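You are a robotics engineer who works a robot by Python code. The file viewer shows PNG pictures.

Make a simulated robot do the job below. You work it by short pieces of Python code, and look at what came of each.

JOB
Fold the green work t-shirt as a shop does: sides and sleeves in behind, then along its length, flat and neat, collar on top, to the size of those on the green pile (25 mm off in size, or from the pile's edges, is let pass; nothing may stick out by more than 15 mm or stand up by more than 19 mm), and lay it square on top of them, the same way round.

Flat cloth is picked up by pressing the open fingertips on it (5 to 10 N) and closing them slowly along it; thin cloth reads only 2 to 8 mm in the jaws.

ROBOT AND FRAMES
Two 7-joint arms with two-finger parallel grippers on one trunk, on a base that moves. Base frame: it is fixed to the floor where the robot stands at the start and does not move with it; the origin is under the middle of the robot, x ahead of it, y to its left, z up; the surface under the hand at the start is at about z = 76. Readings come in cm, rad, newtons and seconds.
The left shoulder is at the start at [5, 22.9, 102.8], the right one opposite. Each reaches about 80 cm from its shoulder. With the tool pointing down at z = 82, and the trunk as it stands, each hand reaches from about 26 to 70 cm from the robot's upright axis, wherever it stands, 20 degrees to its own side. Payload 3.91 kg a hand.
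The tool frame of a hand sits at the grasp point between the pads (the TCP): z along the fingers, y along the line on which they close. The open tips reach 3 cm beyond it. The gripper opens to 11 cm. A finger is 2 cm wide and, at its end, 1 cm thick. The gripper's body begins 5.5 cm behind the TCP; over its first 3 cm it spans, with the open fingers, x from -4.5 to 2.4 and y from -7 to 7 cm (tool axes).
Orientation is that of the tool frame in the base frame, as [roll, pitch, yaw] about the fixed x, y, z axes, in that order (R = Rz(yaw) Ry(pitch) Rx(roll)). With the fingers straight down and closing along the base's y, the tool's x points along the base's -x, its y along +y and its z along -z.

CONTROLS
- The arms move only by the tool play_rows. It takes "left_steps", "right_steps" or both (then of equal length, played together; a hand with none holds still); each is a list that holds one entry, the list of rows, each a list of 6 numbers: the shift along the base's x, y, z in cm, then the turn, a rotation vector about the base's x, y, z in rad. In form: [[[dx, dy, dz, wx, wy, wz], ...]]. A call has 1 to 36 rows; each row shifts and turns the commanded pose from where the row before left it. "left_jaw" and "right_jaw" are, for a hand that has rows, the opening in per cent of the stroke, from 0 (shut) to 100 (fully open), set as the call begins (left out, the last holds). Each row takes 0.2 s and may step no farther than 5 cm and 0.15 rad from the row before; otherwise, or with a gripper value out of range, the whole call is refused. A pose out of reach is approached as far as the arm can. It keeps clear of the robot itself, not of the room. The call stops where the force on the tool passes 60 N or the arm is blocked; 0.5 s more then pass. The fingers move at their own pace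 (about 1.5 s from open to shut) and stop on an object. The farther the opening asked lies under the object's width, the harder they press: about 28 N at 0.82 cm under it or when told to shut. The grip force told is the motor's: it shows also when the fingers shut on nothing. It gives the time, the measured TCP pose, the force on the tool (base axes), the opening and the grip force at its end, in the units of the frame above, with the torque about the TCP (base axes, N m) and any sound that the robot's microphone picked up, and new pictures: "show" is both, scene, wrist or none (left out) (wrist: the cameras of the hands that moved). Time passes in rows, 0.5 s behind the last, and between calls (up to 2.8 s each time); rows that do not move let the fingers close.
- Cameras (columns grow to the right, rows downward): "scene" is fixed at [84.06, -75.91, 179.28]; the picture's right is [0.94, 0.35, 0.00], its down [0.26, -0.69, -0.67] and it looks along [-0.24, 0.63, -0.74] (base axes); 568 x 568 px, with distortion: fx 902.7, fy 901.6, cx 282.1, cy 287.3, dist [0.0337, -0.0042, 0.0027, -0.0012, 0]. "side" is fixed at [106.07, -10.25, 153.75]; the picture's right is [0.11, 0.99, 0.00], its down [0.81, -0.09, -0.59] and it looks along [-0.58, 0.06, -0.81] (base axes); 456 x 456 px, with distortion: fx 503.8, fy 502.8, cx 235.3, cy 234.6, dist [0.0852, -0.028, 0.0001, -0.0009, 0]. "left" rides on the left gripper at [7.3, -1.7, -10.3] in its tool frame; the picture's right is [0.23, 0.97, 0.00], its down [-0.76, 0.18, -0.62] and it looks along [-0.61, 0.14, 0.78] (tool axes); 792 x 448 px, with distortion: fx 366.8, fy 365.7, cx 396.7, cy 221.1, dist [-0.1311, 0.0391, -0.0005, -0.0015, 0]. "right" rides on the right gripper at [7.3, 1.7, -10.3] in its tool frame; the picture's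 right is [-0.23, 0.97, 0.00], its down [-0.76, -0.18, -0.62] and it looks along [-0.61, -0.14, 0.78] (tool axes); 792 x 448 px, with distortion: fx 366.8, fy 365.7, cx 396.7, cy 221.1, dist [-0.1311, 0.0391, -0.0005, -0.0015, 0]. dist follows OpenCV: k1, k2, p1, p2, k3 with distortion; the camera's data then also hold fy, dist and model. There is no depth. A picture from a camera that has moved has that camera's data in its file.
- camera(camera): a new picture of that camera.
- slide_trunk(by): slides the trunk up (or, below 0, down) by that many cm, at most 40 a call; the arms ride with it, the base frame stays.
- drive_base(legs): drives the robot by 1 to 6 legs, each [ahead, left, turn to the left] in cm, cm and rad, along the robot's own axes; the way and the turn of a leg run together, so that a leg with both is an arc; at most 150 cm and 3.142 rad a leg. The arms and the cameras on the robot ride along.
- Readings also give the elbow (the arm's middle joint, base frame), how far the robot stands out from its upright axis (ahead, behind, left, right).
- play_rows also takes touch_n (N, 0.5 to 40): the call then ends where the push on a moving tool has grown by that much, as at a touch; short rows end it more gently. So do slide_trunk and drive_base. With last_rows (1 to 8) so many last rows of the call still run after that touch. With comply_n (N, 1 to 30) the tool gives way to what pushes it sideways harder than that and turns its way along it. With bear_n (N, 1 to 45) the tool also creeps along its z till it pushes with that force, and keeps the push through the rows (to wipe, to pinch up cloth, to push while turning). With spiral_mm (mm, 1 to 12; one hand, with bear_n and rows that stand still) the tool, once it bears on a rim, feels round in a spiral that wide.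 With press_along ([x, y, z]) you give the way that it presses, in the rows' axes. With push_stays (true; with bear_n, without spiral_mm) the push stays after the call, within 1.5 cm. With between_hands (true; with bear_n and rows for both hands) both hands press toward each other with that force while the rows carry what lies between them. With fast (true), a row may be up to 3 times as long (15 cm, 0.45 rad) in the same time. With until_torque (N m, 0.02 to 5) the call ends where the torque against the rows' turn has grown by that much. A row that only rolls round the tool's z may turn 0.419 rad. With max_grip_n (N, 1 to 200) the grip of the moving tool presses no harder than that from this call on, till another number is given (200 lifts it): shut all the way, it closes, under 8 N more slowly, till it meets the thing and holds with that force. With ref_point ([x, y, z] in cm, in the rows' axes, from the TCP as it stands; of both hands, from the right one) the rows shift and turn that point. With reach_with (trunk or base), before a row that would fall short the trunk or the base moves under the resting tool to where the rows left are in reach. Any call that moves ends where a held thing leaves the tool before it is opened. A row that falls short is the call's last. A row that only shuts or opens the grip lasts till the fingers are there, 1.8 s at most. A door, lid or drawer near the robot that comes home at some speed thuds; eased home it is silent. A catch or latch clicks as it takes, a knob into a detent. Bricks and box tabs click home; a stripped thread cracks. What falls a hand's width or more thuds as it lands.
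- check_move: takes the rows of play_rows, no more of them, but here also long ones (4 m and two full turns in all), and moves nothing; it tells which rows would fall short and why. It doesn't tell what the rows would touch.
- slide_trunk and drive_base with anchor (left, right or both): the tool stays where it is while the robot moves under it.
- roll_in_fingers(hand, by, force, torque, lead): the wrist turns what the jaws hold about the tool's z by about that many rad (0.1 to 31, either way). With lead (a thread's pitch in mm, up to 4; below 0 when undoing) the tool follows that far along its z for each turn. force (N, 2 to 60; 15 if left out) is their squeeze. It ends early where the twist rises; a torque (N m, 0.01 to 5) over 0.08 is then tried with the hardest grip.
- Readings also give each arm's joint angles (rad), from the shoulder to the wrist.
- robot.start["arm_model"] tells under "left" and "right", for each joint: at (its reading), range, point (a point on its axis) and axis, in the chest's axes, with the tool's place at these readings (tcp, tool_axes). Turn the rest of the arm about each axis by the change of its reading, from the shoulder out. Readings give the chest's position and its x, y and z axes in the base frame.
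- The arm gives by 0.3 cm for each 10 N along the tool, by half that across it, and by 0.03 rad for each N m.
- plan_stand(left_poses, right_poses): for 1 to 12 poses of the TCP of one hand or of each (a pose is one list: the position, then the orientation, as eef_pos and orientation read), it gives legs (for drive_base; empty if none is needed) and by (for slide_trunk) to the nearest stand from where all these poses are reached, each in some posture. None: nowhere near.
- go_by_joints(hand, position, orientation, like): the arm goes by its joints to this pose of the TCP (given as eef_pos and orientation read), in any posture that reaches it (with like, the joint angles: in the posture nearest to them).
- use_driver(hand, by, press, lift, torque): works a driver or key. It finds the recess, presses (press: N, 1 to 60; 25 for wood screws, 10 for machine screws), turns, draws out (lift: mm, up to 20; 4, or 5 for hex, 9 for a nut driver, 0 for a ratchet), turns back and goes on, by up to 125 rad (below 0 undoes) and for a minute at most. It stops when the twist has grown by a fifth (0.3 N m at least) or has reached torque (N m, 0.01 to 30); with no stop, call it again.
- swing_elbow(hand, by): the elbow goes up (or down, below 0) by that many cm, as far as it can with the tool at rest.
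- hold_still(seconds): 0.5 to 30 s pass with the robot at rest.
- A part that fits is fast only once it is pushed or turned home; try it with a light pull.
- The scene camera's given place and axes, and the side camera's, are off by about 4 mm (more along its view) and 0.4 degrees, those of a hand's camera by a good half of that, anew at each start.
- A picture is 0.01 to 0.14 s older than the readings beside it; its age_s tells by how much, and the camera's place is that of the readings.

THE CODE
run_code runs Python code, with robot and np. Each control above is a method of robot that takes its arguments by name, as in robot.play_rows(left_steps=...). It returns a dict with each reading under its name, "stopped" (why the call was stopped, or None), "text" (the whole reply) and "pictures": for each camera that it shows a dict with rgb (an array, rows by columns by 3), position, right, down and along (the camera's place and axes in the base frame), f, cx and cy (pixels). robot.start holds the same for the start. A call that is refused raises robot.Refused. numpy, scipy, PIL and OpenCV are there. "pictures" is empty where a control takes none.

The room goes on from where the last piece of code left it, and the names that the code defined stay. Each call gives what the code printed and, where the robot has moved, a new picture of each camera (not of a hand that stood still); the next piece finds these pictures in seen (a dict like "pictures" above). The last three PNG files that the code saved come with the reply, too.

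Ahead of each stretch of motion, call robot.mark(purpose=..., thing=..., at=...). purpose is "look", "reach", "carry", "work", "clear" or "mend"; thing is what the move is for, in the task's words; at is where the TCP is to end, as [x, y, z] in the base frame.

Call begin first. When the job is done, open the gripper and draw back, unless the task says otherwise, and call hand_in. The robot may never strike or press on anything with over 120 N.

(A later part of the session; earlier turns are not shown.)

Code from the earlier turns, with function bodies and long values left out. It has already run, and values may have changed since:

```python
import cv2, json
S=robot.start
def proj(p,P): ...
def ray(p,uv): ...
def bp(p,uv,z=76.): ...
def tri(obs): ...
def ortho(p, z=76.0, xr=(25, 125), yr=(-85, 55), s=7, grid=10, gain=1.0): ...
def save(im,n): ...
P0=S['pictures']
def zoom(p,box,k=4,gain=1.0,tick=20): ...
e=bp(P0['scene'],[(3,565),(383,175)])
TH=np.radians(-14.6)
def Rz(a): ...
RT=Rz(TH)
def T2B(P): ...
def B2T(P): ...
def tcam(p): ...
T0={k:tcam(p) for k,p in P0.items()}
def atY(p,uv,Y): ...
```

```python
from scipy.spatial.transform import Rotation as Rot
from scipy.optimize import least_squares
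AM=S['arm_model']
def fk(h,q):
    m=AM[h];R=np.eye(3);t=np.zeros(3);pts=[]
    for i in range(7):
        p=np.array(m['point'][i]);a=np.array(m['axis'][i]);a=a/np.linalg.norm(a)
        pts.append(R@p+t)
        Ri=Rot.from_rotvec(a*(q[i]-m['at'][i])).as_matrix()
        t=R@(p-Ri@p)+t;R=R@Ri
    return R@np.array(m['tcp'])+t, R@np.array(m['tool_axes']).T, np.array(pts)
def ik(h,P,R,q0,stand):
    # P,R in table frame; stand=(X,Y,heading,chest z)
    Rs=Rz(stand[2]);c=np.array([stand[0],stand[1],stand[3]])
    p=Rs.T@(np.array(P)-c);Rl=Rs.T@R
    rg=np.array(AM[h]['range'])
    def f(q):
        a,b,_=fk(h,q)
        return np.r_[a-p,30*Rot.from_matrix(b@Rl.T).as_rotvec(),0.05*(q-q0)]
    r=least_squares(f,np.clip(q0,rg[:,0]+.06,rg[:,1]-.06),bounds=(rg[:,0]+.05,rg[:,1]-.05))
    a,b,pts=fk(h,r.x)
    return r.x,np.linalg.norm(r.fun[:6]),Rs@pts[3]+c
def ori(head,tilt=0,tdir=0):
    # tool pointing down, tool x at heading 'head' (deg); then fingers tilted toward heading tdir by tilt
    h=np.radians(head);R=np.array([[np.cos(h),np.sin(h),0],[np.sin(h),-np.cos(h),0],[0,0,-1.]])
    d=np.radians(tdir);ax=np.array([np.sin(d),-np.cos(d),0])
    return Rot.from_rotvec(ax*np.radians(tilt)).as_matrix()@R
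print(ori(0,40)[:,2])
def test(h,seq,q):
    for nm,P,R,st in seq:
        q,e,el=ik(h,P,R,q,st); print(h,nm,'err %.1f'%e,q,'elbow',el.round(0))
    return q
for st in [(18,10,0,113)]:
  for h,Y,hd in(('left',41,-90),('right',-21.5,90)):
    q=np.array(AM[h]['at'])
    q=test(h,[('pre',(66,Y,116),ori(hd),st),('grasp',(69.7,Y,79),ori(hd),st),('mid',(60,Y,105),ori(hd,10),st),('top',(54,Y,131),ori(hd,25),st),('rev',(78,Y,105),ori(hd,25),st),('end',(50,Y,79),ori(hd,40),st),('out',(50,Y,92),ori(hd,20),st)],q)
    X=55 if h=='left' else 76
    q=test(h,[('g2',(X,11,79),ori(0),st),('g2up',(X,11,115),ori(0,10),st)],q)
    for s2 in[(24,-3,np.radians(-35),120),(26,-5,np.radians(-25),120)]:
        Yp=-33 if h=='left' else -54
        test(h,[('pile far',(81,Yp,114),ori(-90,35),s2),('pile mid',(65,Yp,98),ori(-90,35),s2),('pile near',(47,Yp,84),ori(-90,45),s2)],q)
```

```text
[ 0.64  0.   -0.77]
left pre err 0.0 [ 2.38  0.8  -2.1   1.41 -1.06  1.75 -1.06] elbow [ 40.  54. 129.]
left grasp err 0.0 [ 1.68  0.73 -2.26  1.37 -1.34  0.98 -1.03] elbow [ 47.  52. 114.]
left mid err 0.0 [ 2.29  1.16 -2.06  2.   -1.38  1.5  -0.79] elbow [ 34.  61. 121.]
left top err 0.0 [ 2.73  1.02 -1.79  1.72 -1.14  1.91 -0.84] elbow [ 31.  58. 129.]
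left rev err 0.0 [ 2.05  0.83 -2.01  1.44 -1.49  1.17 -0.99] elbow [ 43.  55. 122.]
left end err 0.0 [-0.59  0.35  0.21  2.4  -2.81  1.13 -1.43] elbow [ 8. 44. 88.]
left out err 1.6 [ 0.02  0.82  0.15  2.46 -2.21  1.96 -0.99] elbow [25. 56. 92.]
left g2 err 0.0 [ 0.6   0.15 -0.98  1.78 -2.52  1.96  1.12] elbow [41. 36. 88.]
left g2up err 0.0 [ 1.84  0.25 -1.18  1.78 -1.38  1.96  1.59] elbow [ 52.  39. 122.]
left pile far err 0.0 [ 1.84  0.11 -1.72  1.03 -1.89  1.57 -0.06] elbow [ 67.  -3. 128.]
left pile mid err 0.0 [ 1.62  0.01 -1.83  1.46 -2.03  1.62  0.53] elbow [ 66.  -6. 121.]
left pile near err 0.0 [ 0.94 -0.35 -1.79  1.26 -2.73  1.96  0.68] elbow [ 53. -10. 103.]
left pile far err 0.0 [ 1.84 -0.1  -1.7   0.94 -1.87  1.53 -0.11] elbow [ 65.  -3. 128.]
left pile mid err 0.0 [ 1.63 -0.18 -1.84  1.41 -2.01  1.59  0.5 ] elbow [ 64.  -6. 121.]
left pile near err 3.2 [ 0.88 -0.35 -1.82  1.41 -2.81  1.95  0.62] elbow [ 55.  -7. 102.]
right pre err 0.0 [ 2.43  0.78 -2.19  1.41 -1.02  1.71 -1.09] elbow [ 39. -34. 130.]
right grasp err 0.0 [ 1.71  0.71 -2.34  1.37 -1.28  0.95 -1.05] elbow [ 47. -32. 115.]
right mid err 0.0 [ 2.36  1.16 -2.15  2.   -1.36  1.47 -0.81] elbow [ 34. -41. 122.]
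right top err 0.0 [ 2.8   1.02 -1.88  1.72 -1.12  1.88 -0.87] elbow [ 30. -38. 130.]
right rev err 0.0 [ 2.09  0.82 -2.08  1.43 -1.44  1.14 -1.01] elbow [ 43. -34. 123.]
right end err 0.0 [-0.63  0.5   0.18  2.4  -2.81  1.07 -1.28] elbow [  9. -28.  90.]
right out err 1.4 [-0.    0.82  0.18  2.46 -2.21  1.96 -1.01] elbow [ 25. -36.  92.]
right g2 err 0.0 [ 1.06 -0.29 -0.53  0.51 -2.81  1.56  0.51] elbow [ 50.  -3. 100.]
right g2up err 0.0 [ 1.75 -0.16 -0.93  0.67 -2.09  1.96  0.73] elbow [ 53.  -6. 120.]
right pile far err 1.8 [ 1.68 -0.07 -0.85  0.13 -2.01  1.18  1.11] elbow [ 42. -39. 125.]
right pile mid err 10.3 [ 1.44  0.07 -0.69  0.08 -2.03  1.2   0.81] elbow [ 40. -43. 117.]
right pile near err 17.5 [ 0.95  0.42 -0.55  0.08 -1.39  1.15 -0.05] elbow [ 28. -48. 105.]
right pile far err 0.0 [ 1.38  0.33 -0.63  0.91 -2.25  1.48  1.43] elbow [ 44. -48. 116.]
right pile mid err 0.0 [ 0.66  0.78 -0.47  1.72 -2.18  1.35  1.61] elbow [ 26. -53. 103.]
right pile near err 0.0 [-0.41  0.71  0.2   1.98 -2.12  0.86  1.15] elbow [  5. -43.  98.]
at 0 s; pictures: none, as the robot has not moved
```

```python
ST={}
def upd(r):
    global last
    last=r
    for k,v in r.items():
        if k not in('pictures','text'): ST[k]=v
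    return r
def pose(h):
    return B2T(ST[h+'_eef_pos']), RT.T@Rot.from_euler('xyz',ST[h+'_orientation']).as_matrix()
def rep(r=None):
    if r is not None: upd(r); print('stopped:',r['stopped'],' t',r.get('t'))
    for h in('left','right'):
        p,R=pose(h)
        print(h,'T',p,'z',R[:,2],'x',R[:,0],'F',B2T(ST[h+'_force']),'w',ST[h+'_grip_width'],'gf',ST[h+'_gripper_force'],'elb',B2T(ST[h+'_elbow']).round(0),'q',np.array(ST[h+'_joint angles']))
    b=ST['robot x, y, heading'];print('base T',B2T([b[0],b[1],0])[:2],'head',round(np.degrees(b[2]-TH),1),'chest',ST['chest position'],'out',ST['stands out'])
def leg_to(X,Y,hd):
    b=ST['robot x, y, heading'];g=T2B([X,Y,0]);dth=TH+np.radians(hd)-b[2]
    d=(Rz(b[2]).T@(g-np.array([b[0],b[1],0])))[:2]
    if abs(dth)>1e-4:
        V=np.array([[np.sin(dth),-(1-np.cos(dth))],[1-np.cos(dth),np.sin(dth)]])/dth
        d=np.linalg.solve(V,d)
    return [float(d[0]),float(d[1]),float(dth)]
upd(S)
robot.mark(purpose='reach',thing='green work t-shirt',at=T2B([69.7,41,79]).tolist())
rep(robot.slide_trunk(by=13))
l=leg_to(18,10,0);print(l)
r=robot.drive_base(legs=[l]);rep(r);print(r['text'])
```

```text
stopped: None  t 2.2
left T [ 35.16  22.53 119.07] z [ 0.01 -0.01 -1.  ] x [-0.97 -0.26 -0.  ] F [0.1  0.03 0.2 ] w 11.0 gf 0.1 elb [ 14.  44. 133.] q [ 2.3   0.61 -1.78  1.74 -0.95  1.68 -2.02]
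right T [ 40.37 -10.59 118.75] z [ 0.  0. -1.] x [-0.97 -0.24 -0.  ] F [ 0.27 -0.24  0.1 ] w 11.0 gf 0.2 elb [ 30. -38. 132.] q [ 2.44  0.85 -1.89  1.92 -0.93  1.72 -2.11]
base T [0.03 0.68] head 14.5 chest [0.02, -0.01, 115.79] out [44.0, 30.0, 46.0, 51.0]
[19.05268875543942, 6.9992682522583065, -0.25281807079117213]
stopped: None  t 4.1
left T [ 58.11  22.12 119.13] z [ 0.   -0.01 -1.  ] x [-1. -0. -0.] F [ 0.19  0.05 -0.1 ] w 11.0 gf 0.0 elb [ 44.  48. 133.] q [ 2.3   0.61 -1.78  1.74 -0.95  1.69 -2.02]
right T [ 54.66 -11.24 118.86] z [ 0.  0. -1.] x [-1.    0.01 -0.  ] F [ 0.12 -0.07  0.3 ] w 11.0 gf 0.0 elb [ 38. -36. 132.] q [ 2.44  0.85 -1.89  1.92 -0.93  1.72 -2.11]
base T [18.05  9.58] head -0.1 chest [20.12, 4.44, 115.79] out [44.0, 30.0, 46.0, 51.0]
t: 4.1
left_eef_pos: [61.81, 6.76, 119.13]
left_orientation: [-3.133, 0.003, 2.887]
left_force: [0.2, 0.0, -0.1]
left_wrist_torque: [-0.01, 0.02, 0.01]
left_grip_width: 11.0
left_gripper_force: 0.0
left_joint angles: [2.304, 0.606, -1.777, 1.742, -0.946, 1.686, -2.025]
left_elbow: [54.28, 35.7, 133.31]
right_eef_pos: [50.06, -24.65, 118.86]
right_orientation: [3.14, 0.004, 2.875]
right_force: [0.1, -0.1, 0.3]
right_wrist_torque: [0.02, 0.01, -0.01]
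right_grip_width: 11.0
right_gripper_force: 0.0
right_joint angles: [2.436, 0.846, -1.885, 1.915, -0.932, 1.719, -2.108]
right_elbow: [27.6, -44.0, 132.09]
trunk travel left (down, up): [-37.8, 12.5]
robot x, y, heading: [19.88, 4.72, -0.257]
stands out: [44.0, 30.0, 46.0, 51.0]
chest position: [20.12, 4.44, 115.79]
chest axes: [[0.9665, -0.2566, -0.0005], [0.2566, 0.9665, -0.0001], [0.0005, -0.0001, 1.0]]
at 4 s; pictures: scene, right, left, side
```

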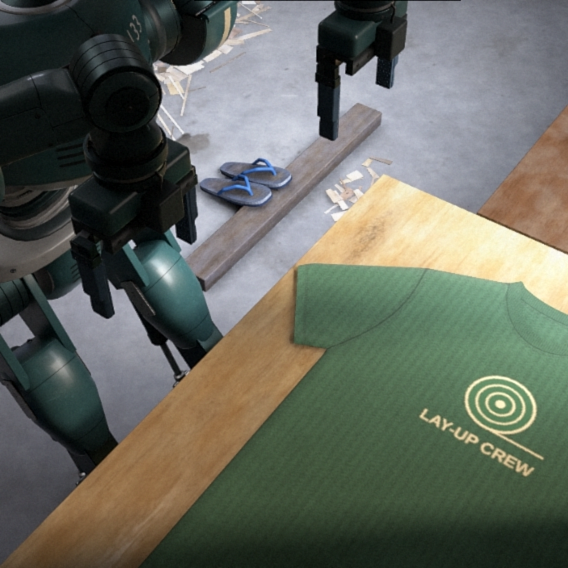

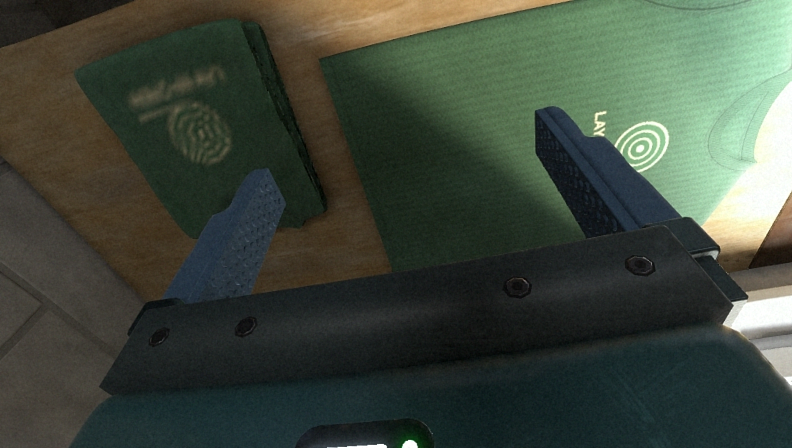

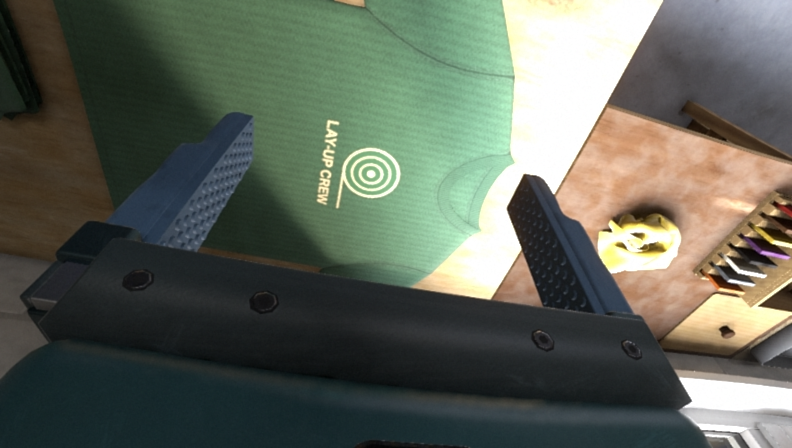

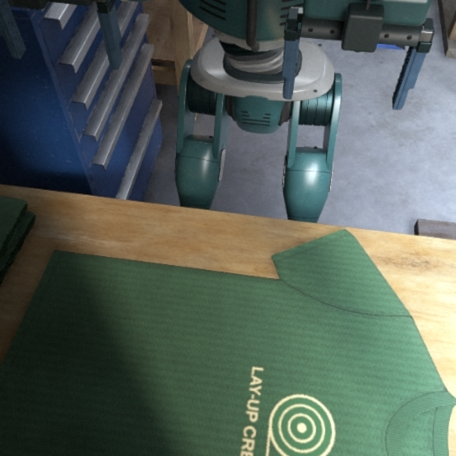

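```python
T1={k:tcam(p) for k,p in seen.items()}
save(np.vstack([ortho(T1['right'],z=76.3,xr=(45,125),yr=(-70,60),s=8,gain=1.4),ortho(T1['left'],z=76.3,xr=(45,125),yr=(-70,60),s=8)]),'a.png')
save(zoom(T1['right'],(60,0,360,260),4,2.0),'b.png')
X,r_=tri([(T0['right'],(148,217)),(T1['right'],(198,131.5))]);print('pile logo',X,r_)
X,r_=tri([(T0['right'],(296,176)),(T1['right'],(320.5,59.5))]);print('hem corner',X,r_)
```

```text
pile logo [ 62.1  -43.52  79.42] [array([-0.7,  0. ]), array([ 0.6, -0.1])]
hem corner [ 57.99 -23.11  75.59] [array([ 1.1, -0. ]), array([-1. ,  0.2])]
at 4 s; pictures: a.png, b.png
```

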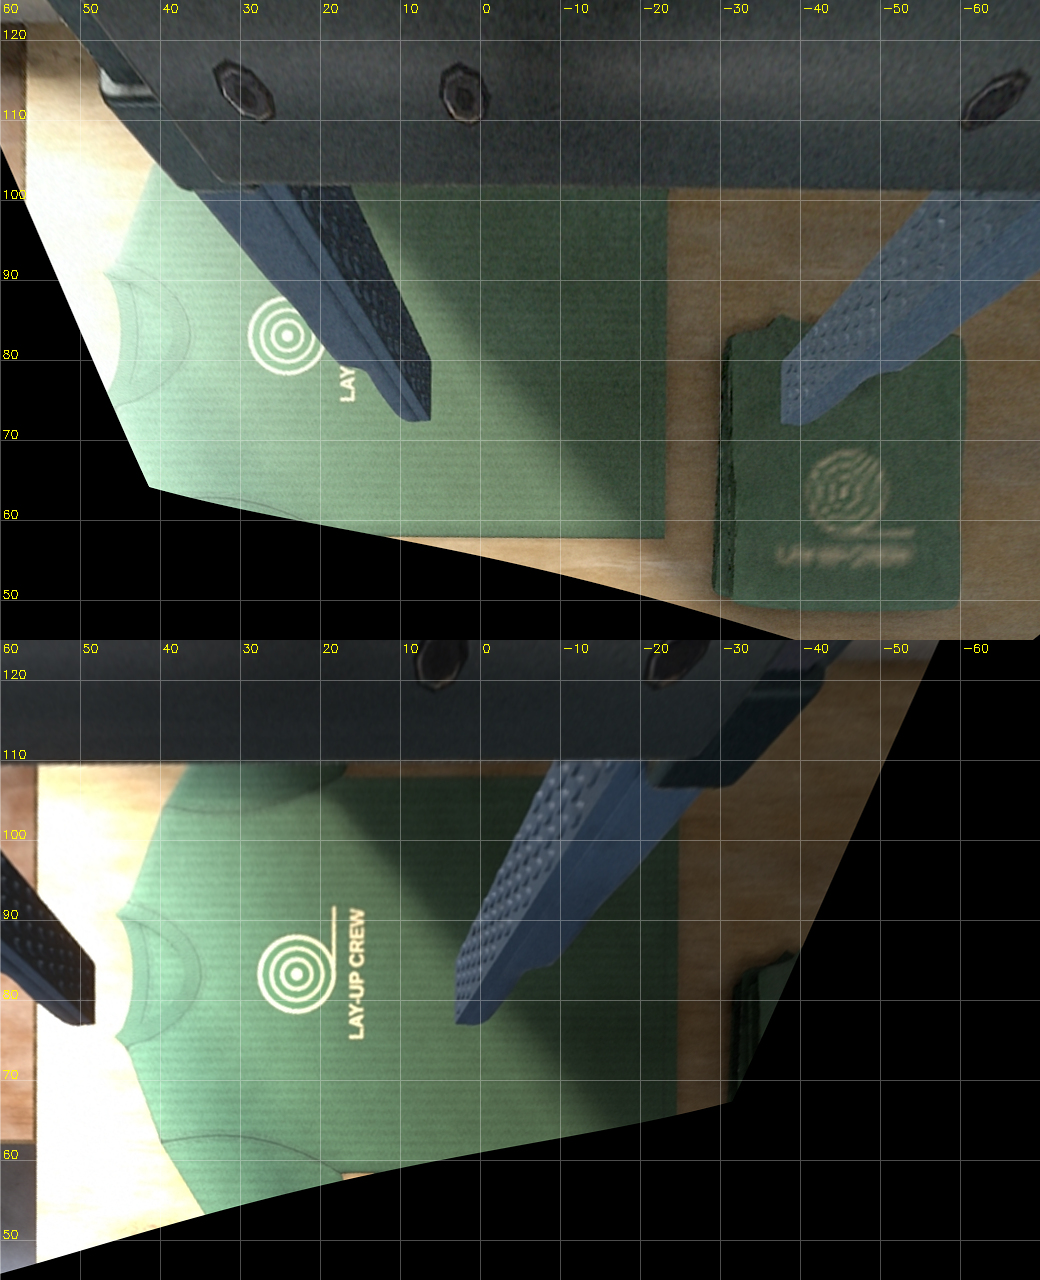

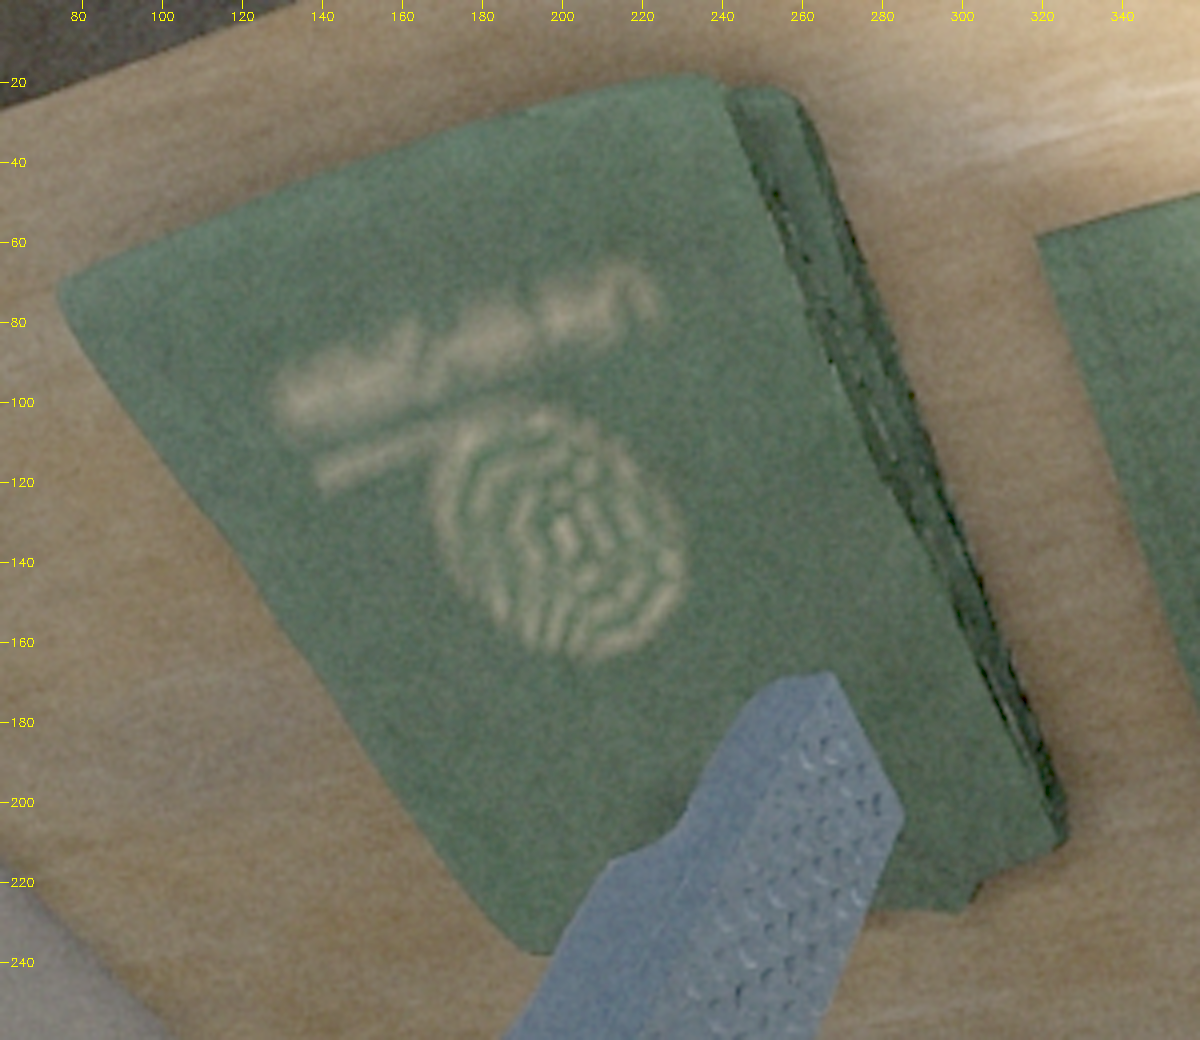

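```python
from scipy.spatial.transform import Slerp
def rows_from(p0,R0,Ps,Rs):
    out=[];p=np.array(p0,float);R=R0
    for P,Q in zip(Ps,Rs):
        out.append(np.r_[T2B(np.array(P)-p),T2B(Rot.from_matrix(Q@R.T).as_rotvec())].tolist());p=np.array(P,float);R=Q
    return out
def seg(p0,R0,p1,R1,n,ease=True):
    s=np.arange(1,n+1)/n
    if ease: s=0.5*s+0.5*(0.5-0.5*np.cos(np.pi*s))
    sl=Slerp([0,1],Rot.from_matrix([R0,R1]))
    return [np.array(p0)+(np.array(p1)-p0)*k for k in s],list(sl(np.clip(s,0,1)).as_matrix())
def build(h,wps,ease=True):
    p,R=pose(h);p0,R0=p,R;Ps=[];Rs=[]
    for P,Q,n in wps:
        if Q is None:Q=R
        a,b=seg(p,R,np.array(P,float),Q,n,ease and len(wps)==1);Ps+=a;Rs+=b;p=np.array(P,float);R=Q
    return rows_from(p0,R0,Ps,Rs)
def go(L=None,Rr=None,check=False,ease=True,**kw):
    a={}
    if L is not None:a['left_steps']=[build('left',L,ease)]
    if Rr is not None:a['right_steps']=[build('right',Rr,ease)]
    if check:
        r=robot.check_move(**a);print(r['text']);return r
    r=robot.play_rows(**a,**kw);rep(r);return r
save(ortho(T1['right'],z=79.8,xr=(42,92),yr=(-65,-20),s=16,gain=1.8,grid=5),'a.png')
L=[((68,39,117),ori(-90),15)];Rr=[((66,-20,117),ori(90),15)]
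go(L,Rr,check=True)
robot.mark(purpose='reach',thing='green work t-shirt',at=T2B([69.7,41,79]).tolist())
go(L,Rr)
```

```text
every row is in reach
stopped: None  t 7.6
left T [ 67.95  39.   117.01] z [ 0.  0. -1.] x [-0. -1. -0.] F [-0.53  0.07 -0.1 ] w 11.0 gf 0.1 elb [ 41.  52. 131.] q [ 2.33  0.76 -2.11  1.4  -1.06  1.69 -1.05]
right T [ 66.02 -19.99 117.02] z [-0. -0. -1.] x [-0.  1. -0.] F [-0.12  0.07  0.1 ] w 11.0 gf 0.1 elb [ 40. -34. 133.] q [ 2.42  0.76 -2.2   1.48 -1.    1.65 -1.03]
base T [18.09  9.6 ] head -0.1 chest [20.14, 4.45, 115.83] out [56.0, 30.0, 50.0, 50.0]
at 8 s; pictures: scene, right, left, side, a.png
```

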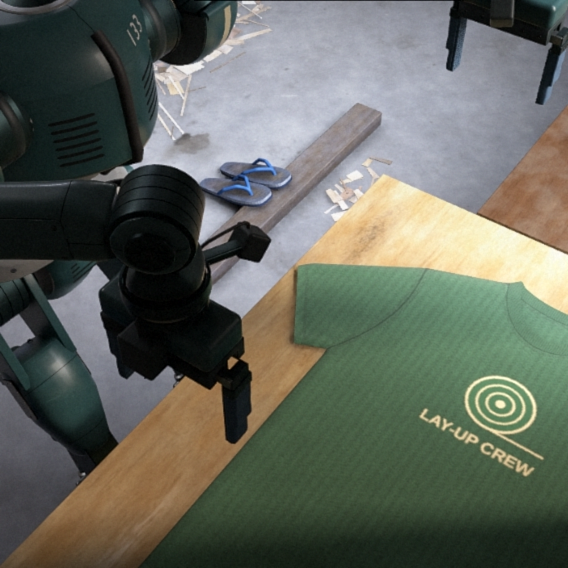

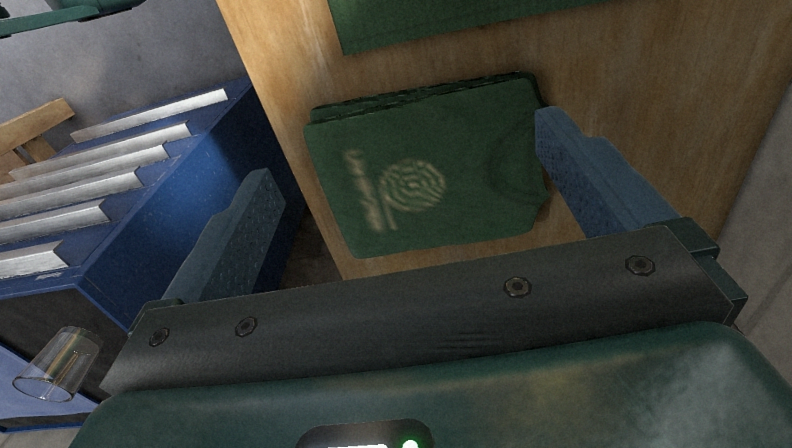

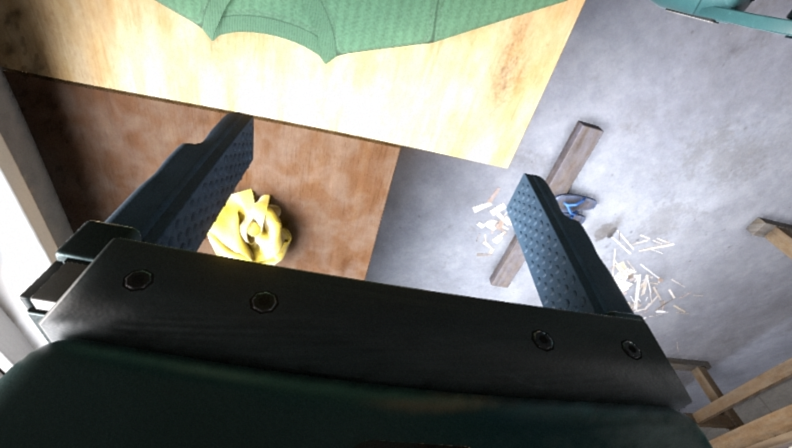

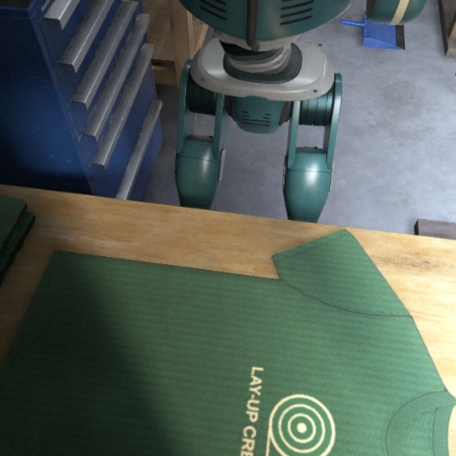

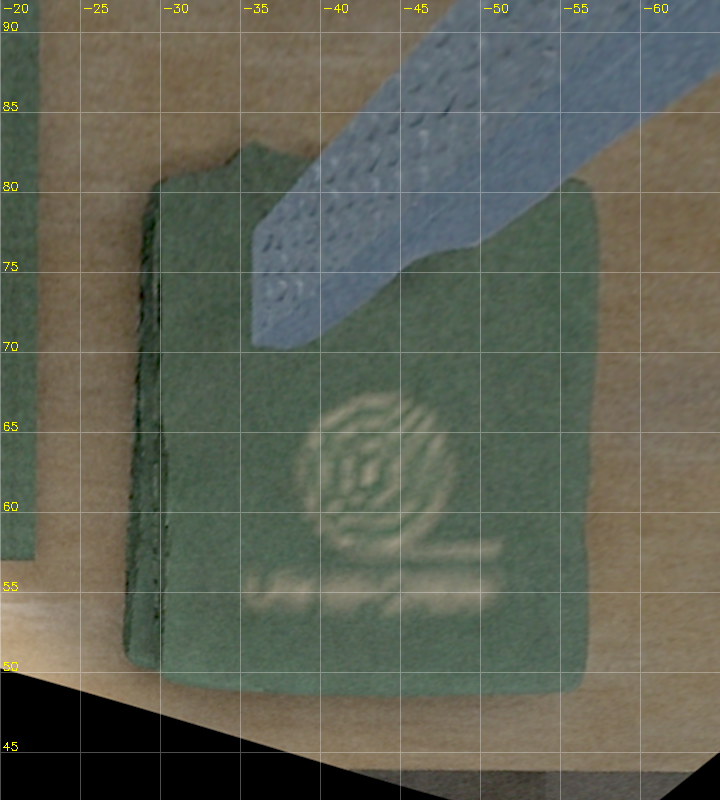

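```python
T2={k:tcam(p) for k,p in seen.items()}
X,r_=tri([(T0['right'],(148,217)),(T1['right'],(201,134)),(T2['right'],(412,184))]);print('pile logo',X,r_)
X,r_=tri([(T0['right'],(296,176)),(T1['right'],(319,58.5)),(T2['right'],(343,55))]);print('hem corner',X,r_)
X,r_=tri([(T2['side'],(29,8)),(T2['right'],(80,268))]);print('chest corner',X,r_)
zc=X[2]
print('glass base',bp(T2['right'],[(79,340)],zc),'glass top',[bp(T2['right'],[(42,388)],zc+h) for h in (6,8,10,12)])
print('chest far',bp(T2['right'],[(120,335),(0,300),(105,398),(0,425)],zc))
save(np.hstack([ortho(T2['right'],z=79.8,xr=(42,92),yr=(-65,-20),s=14,gain=1.8,grid=5),ortho(T1['right'],z=79.8,xr=(42,92),yr=(-65,-20),s=14,gain=1.8,grid=5)]),'a.png')
save(zoom(T2['right'],(280,40,580,290),4,1.8),'b.png')
save(ortho(T2['left'],z=76.3,xr=(50,100),yr=(30,60),s=16,grid=5),'c.png')
```

```text
pile logo [ 62.84 -44.05  78.47] [array([ 1.4, -0.1]), array([-0.1, -0.2]), array([0.1, 1. ])]
hem corner [ 57.81 -23.12  75.83] [array([ 0.4, -0.2]), array([-0.3,  0.4]), array([-0.2, -0. ])]
chest corner [ 26.66 -31.29 102.52] [array([0.4, 8. ]), array([-11.3,   7.7])]
glass base [[ 17.39 -42.19 102.52]] glass top [array([[ 15.65, -43.18, 108.52]]), array([[ 21.22, -39.92, 110.52]]), array([[ 26.79, -36.65, 112.52]]), array([[ 32.36, -33.39, 114.52]])]
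chest far [[ 24.46 -42.17 102.52]
 [ 14.23 -33.03 102.52]
 [  7.48 -57.77 102.52]
 [-22.91 -64.01 102.52]]
at 8 s; pictures: a.png, b.png, c.png
```

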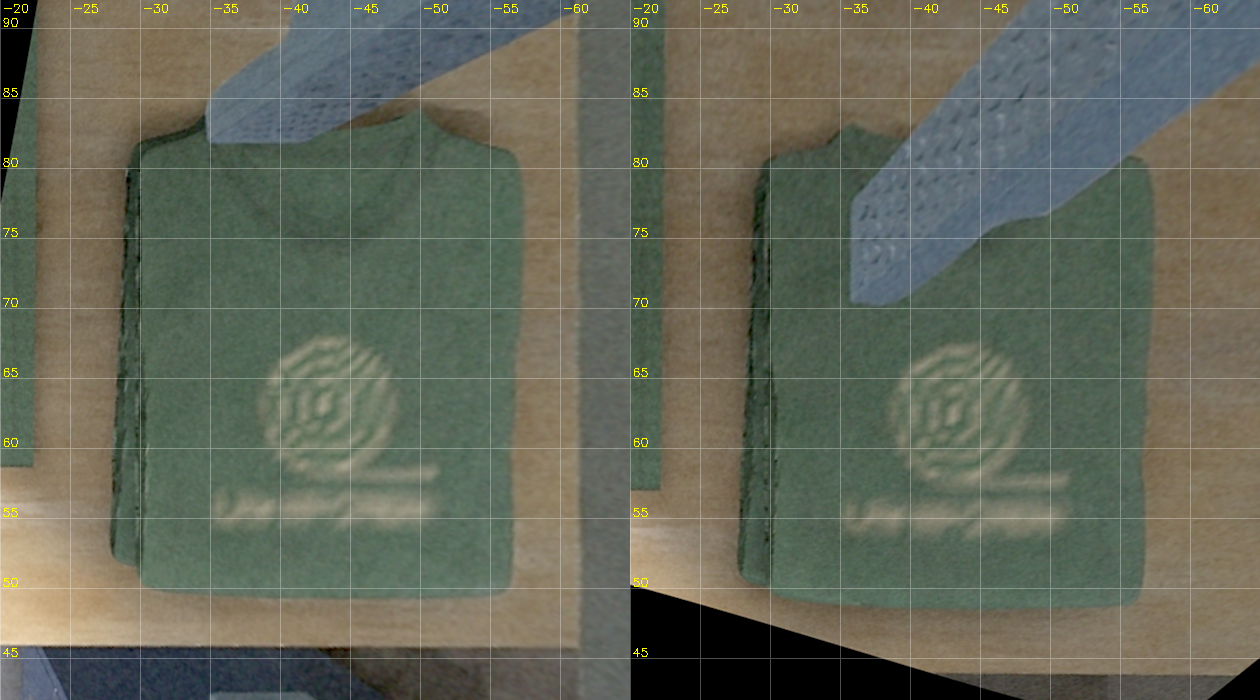

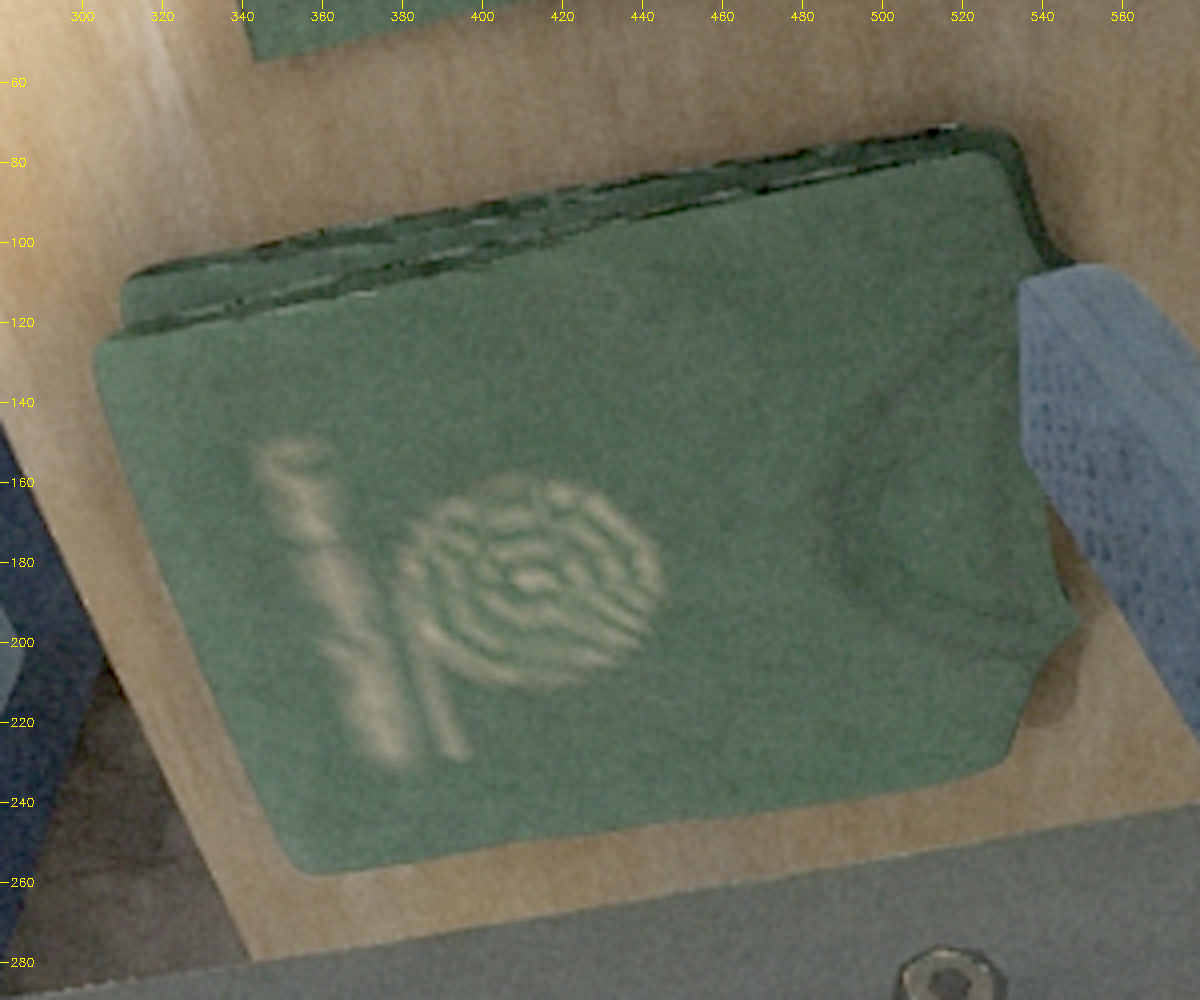

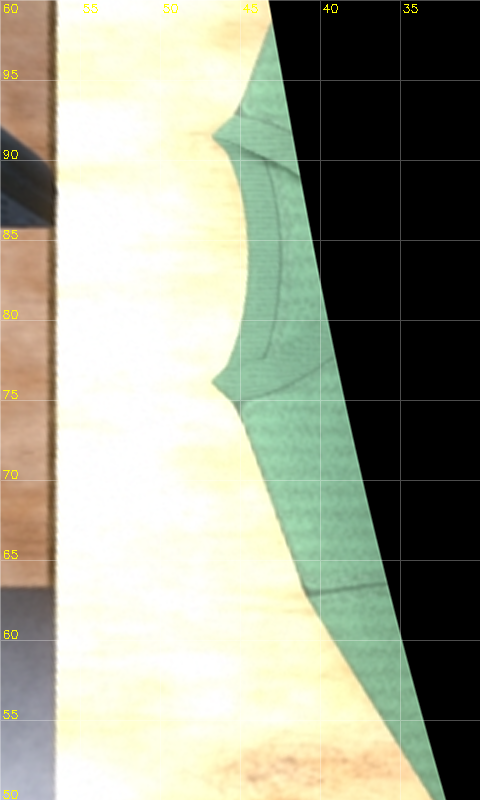

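```python
robot.mark(purpose='reach',thing='green work t-shirt',at=T2B([69.4,41,79]).tolist())
go([((69.4,41,83.5),ori(-90),11)],[((69.3,-21.2,83.5),ori(90),11)],left_jaw=42,right_jaw=42)
```

```text
stopped: None  t 10.2
left T [69.48 41.03 83.53] z [-0.  0. -1.] x [-0. -1.  0.] F [-0.14 -0.24  0.2 ] w 4.64 gf 0.0 elb [ 46.  53. 117.] q [ 1.66  0.81 -2.16  1.43 -1.42  1.07 -1.01]
right T [ 69.25 -21.15  83.4 ] z [ 0. -0. -1.] x [ 0.  1. -0.] F [0.1  0.03 0.2 ] w 4.66 gf 0.1 elb [ 46. -34. 117.] q [ 1.66  0.78 -2.16  1.44 -1.43  1.06 -0.97]
base T [18.09  9.6 ] head -0.1 chest [20.12, 4.46, 115.83] out [57.0, 30.0, 51.0, 50.0]
at 10 s; pictures: scene, right, left, side
```

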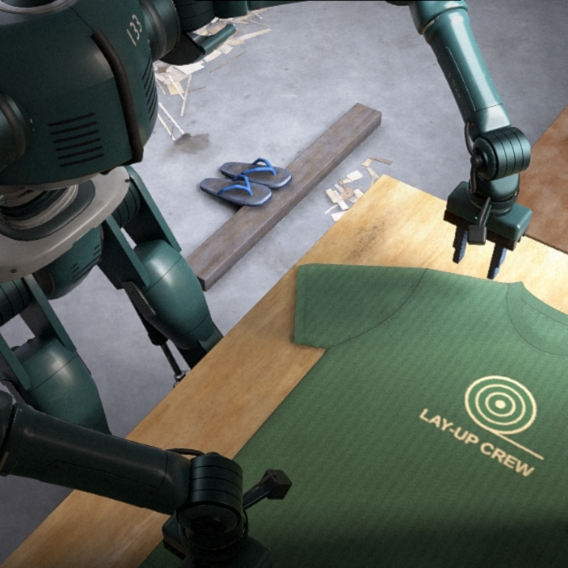

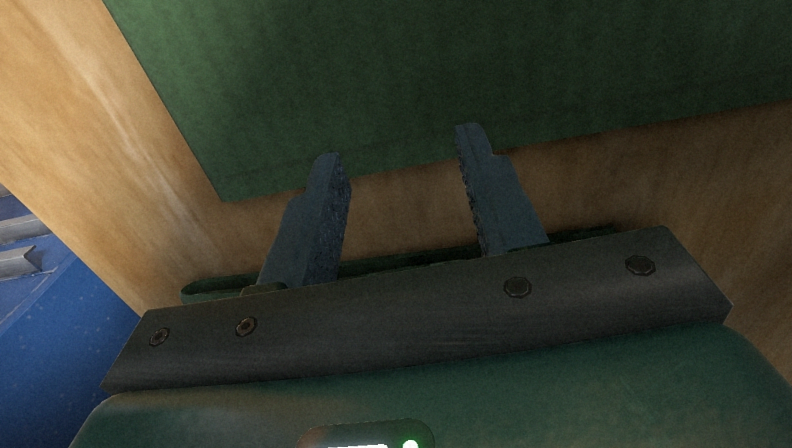

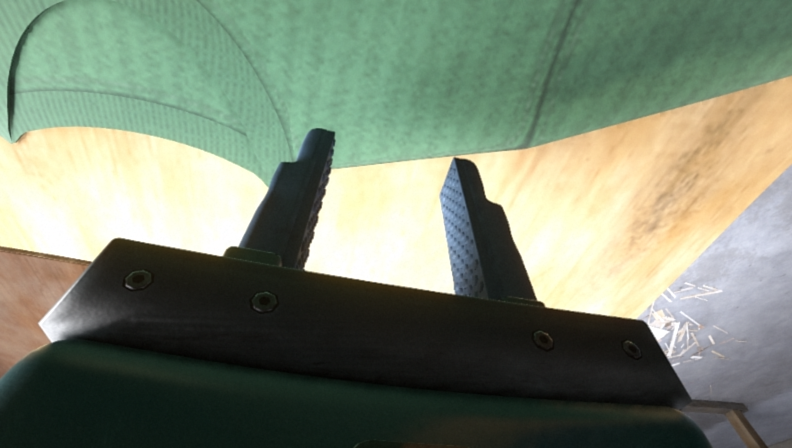

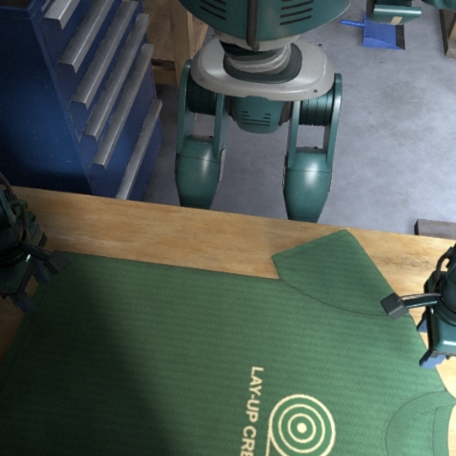

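```python
T3={k:tcam(p) for k,p in seen.items()}
print('hem corner',bp(T3['right'],[(222,202),(400,170),(785,101)],76.2))
print('neck peaks, seam',bp(T3['left'],[(12,143),(268,187),(528,148),(400,161)],76.2))
for h in('left','right'):
    p,R=pose(h);w=ST[h+'_grip_width']
    tips=[p+R@np.array([sx,sy*w/2,3]) for sx in(-1,1) for sy in(-1,1)]
    print(h,proj(T3[h],tips))
print('tipsL',bp(T3['left'],[(334,131),(456,158),(441,192)],80.53))
print('tipsR',bp(T3['right'],[(338,153),(457,126),(350,187)],80.4))
save(np.hstack([ortho(T3['left'],z=76.2,xr=(52,95),yr=(33,52),s=20,grid=5),ortho(T3['right'],z=76.2,xr=(52,95),yr=(-33,-14),s=20,grid=5,gain=1.8)]),'a.png')
```

```text
hem corner [[ 57.91 -23.54  76.2 ]
 [ 68.77 -23.94  76.2 ]
 [ 89.79 -24.25  76.2 ]]
neck peaks, seam [[90.78 46.59 76.2 ]
 [75.84 46.47 76.2 ]
 [62.23 40.77 76.2 ]
 [68.78 43.15 76.2 ]]
left [[337.26 174.4 ]
 [442.57 194.94]
 [344.11 131.72]
 [457.19 155.67]]
right [[350.61 193.56]
 [456.67 172.89]
 [335.9  154.03]
 [449.86 130.01]]
tipsL [[72.19 40.07 80.53]
 [67.17 40.15 80.53]
 [67.27 41.91 80.53]]
tipsR [[ 67.03 -20.12  80.4 ]
 [ 71.89 -20.07  80.4 ]
 [ 67.   -21.82  80.4 ]]
at 10 s; pictures: a.png
```

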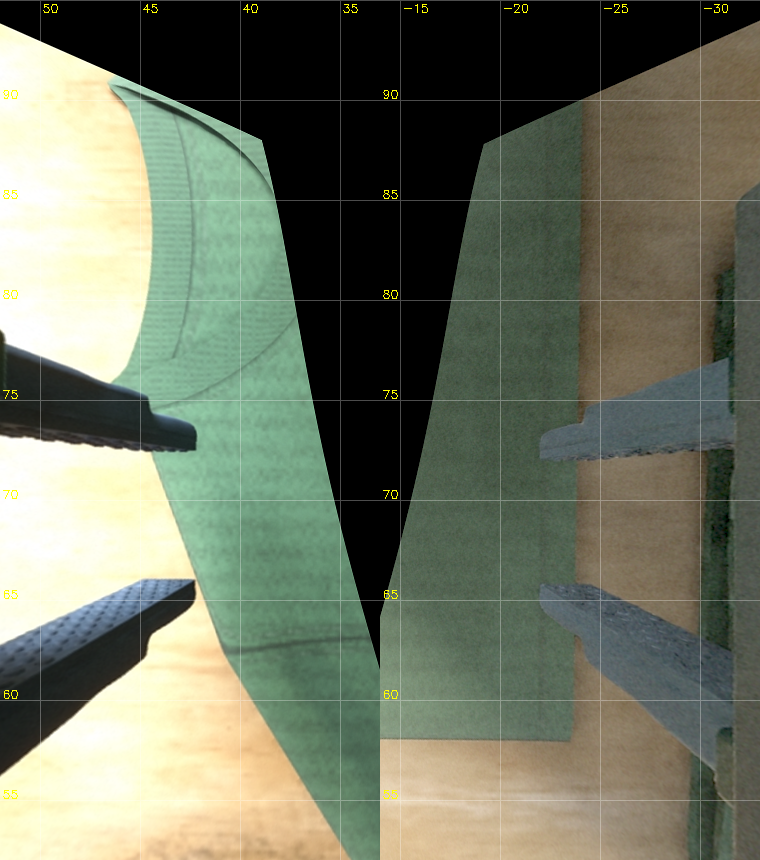

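```python
go([((69.4,41,79.0),ori(-90),9)],[((69.2,-21.6,79.0),ori(90),9)],ease=False,touch_n=3)
Z=[[0]*6]
r=robot.play_rows(left_steps=[Z*4],right_steps=[Z*4],bear_n=7);rep(r);print(r['text'][:400])
```

```text
stopped: stopped in row 9 (right hand): the force on the tool changed by as much as was asked; the commanded pose now lies on the row's line, as far along as the tool got  t 12.7
left T [69.37 40.99 79.42] z [ 0.  0. -1.] x [ 0.01 -1.    0.  ] F [ 0.22 -0.05 -0.2 ] w 4.64 gf 0.2 elb [ 47.  52. 115.] q [ 1.58  0.77 -2.19  1.36 -1.42  0.98 -1.01]
right T [ 69.27 -21.58  79.58] z [-0.  0. -1.] x [-0.01  1.    0.  ] F [ 0.08 -0.29  1.5 ] w 4.66 gf 0.0 elb [ 47. -33. 115.] q [ 1.58  0.74 -2.18  1.36 -1.42  0.98 -1.01]
base T [18.09  9.6 ] head -0.1 chest [20.12, 4.47, 115.87] out [57.0, 30.0, 50.0, 50.0]
stopped: None  t 13.7
left T [69.37 41.03 78.85] z [ 0.01  0.   -1.  ] x [ 0.01 -1.   -0.  ] F [-0.52  1.21  7.8 ] w 4.64 gf 0.1 elb [ 47.  52. 115.] q [ 1.57  0.76 -2.19  1.35 -1.42  0.96 -1.01]
right T [ 69.22 -21.59  79.5 ] z [ 0.    0.01 -1.  ] x [-0.01  1.    0.  ] F [1.01 0.47 7.9 ] w 4.64 gf 0.0 elb [ 47. -34. 115.] q [ 1.58  0.75 -2.18  1.36 -1.42  0.98 -1.01]
base T [18.09  9.61] head -0.1 chest [20.04, 4.5, 115.9] out [57.0, 30.0, 50.0, 50.0]
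t: 13.7
left_eef_pos: [77.47, 22.22, 78.85]
left_orientation: [-3.136, 0.0, -1.82]
left_force: [-0.2, 1.3, 7.8]
left_mean force: [-0.27, 0.45, 3.1]
left_wrist_torque: [0.04, -0.02, 0.01]
left_grip_width: 4.64
left_gripper_force: 0.1
left_joint angles: [1.566, 0.761, -2.187, 1.353, -1.424, 0.962, -1.012]
left_elbow: [58.82, 38.82, 114.6]
right_eef_pos: [61.54, -38.34, 79.5]
right_orientation: [3.13
at 14 s; pictures: scene, right, left, side
```

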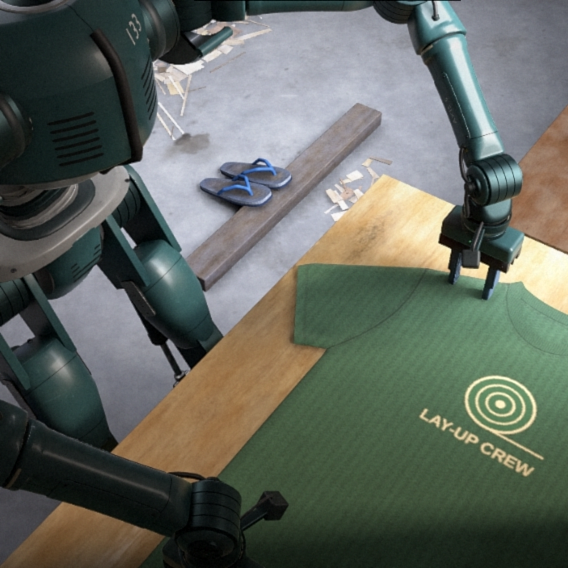

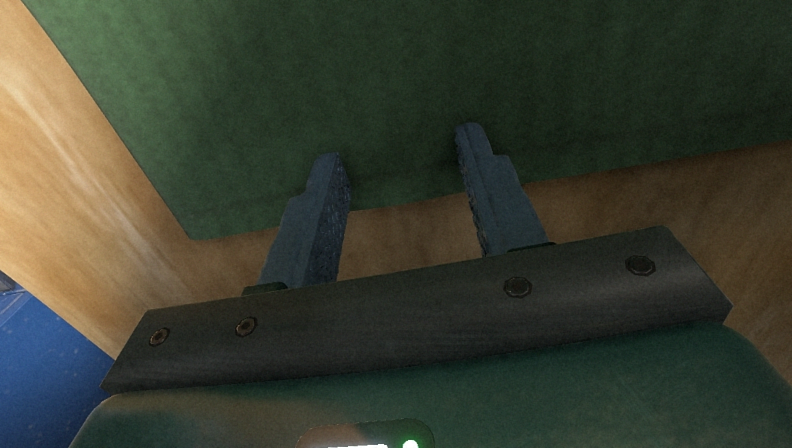

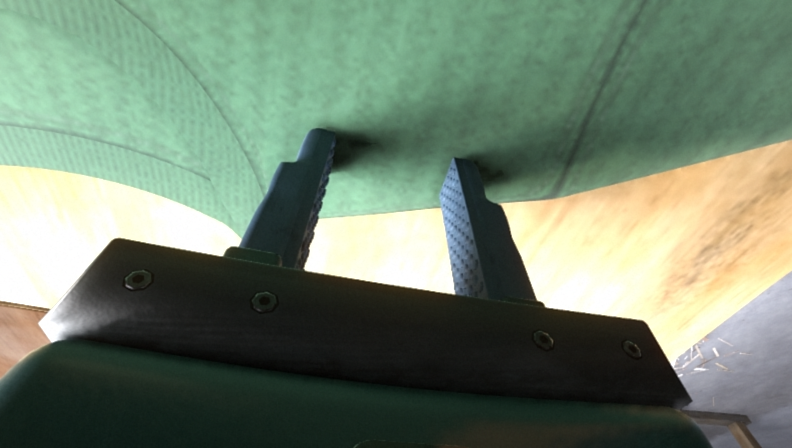

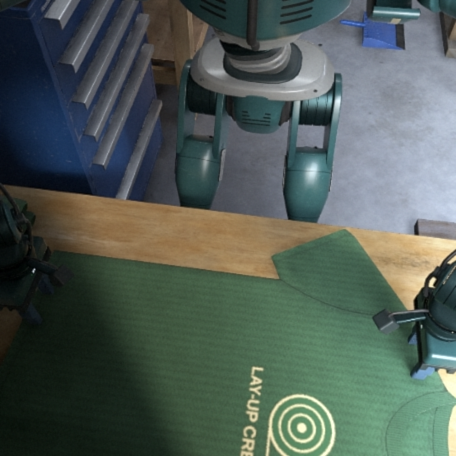

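```python
for j,n in((28,2),(14,2),(0,4)):
    r=robot.play_rows(left_steps=[Z*n],right_steps=[Z*n],bear_n=7,left_jaw=j,right_jaw=j);rep(r)
```

```text
stopped: None  t 14.9
left T [69.42 40.92 78.86] z [ 0.01 -0.   -1.  ] x [ 0. -1.  0.] F [-0.15  0.17  7.9 ] w 2.96 gf 1.0 elb [ 47.  52. 115.] q [ 1.57  0.76 -2.19  1.35 -1.42  0.96 -1.01]
right T [ 69.15 -21.57  79.51] z [ 0.01  0.01 -1.  ] x [-0.  1.  0.] F [0.99 0.16 5.6 ] w 3.08 gf 0.3 elb [ 47. -34. 115.] q [ 1.58  0.75 -2.18  1.37 -1.42  0.97 -1.  ]
base T [18.09  9.6 ] head -0.1 chest [20.05, 4.47, 115.88] out [57.0, 30.0, 50.0, 50.0]
stopped: None  t 16.1
left T [69.46 40.89 78.87] z [ 0.01 -0.   -1.  ] x [ 0. -1.  0.] F [ 0.15 -0.58  6.7 ] w 1.62 gf 1.8 elb [ 47.  52. 115.] q [ 1.56  0.76 -2.19  1.35 -1.42  0.96 -1.01]
right T [ 69.18 -21.54  79.52] z [ 0.01  0.   -1.  ] x [-0.  1.  0.] F [0.51 0.44 8.4 ] w 1.48 gf 1.9 elb [ 47. -34. 115.] q [ 1.58  0.74 -2.18  1.37 -1.43  0.98 -1.  ]
base T [18.09  9.6 ] head -0.1 chest [20.05, 4.47, 115.88] out [57.0, 30.0, 50.0, 50.0]
stopped: None  t 22.0
left T [69.45 40.92 78.87] z [ 0.   -0.01 -1.  ] x [ 0.   -1.    0.01] F [-0.41 -0.42  8.  ] w 0.4 gf 28.3 elb [ 47.  52. 114.] q [ 1.56  0.76 -2.18  1.34 -1.42  0.97 -1.02]
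right T [ 69.11 -21.53  79.52] z [ 0.01  0.01 -1.  ] x [-0.  1.  0.] F [-0.95  0.48  5.8 ] w 0.56 gf 6.2 elb [ 47. -34. 115.] q [ 1.58  0.75 -2.18  1.38 -1.43  0.97 -1.  ]
base T [18.09  9.6 ] head -0.1 chest [20.03, 4.48, 115.88] out [57.0, 30.0, 50.0, 50.0]
at 22 s; pictures: scene, right, left, side
```

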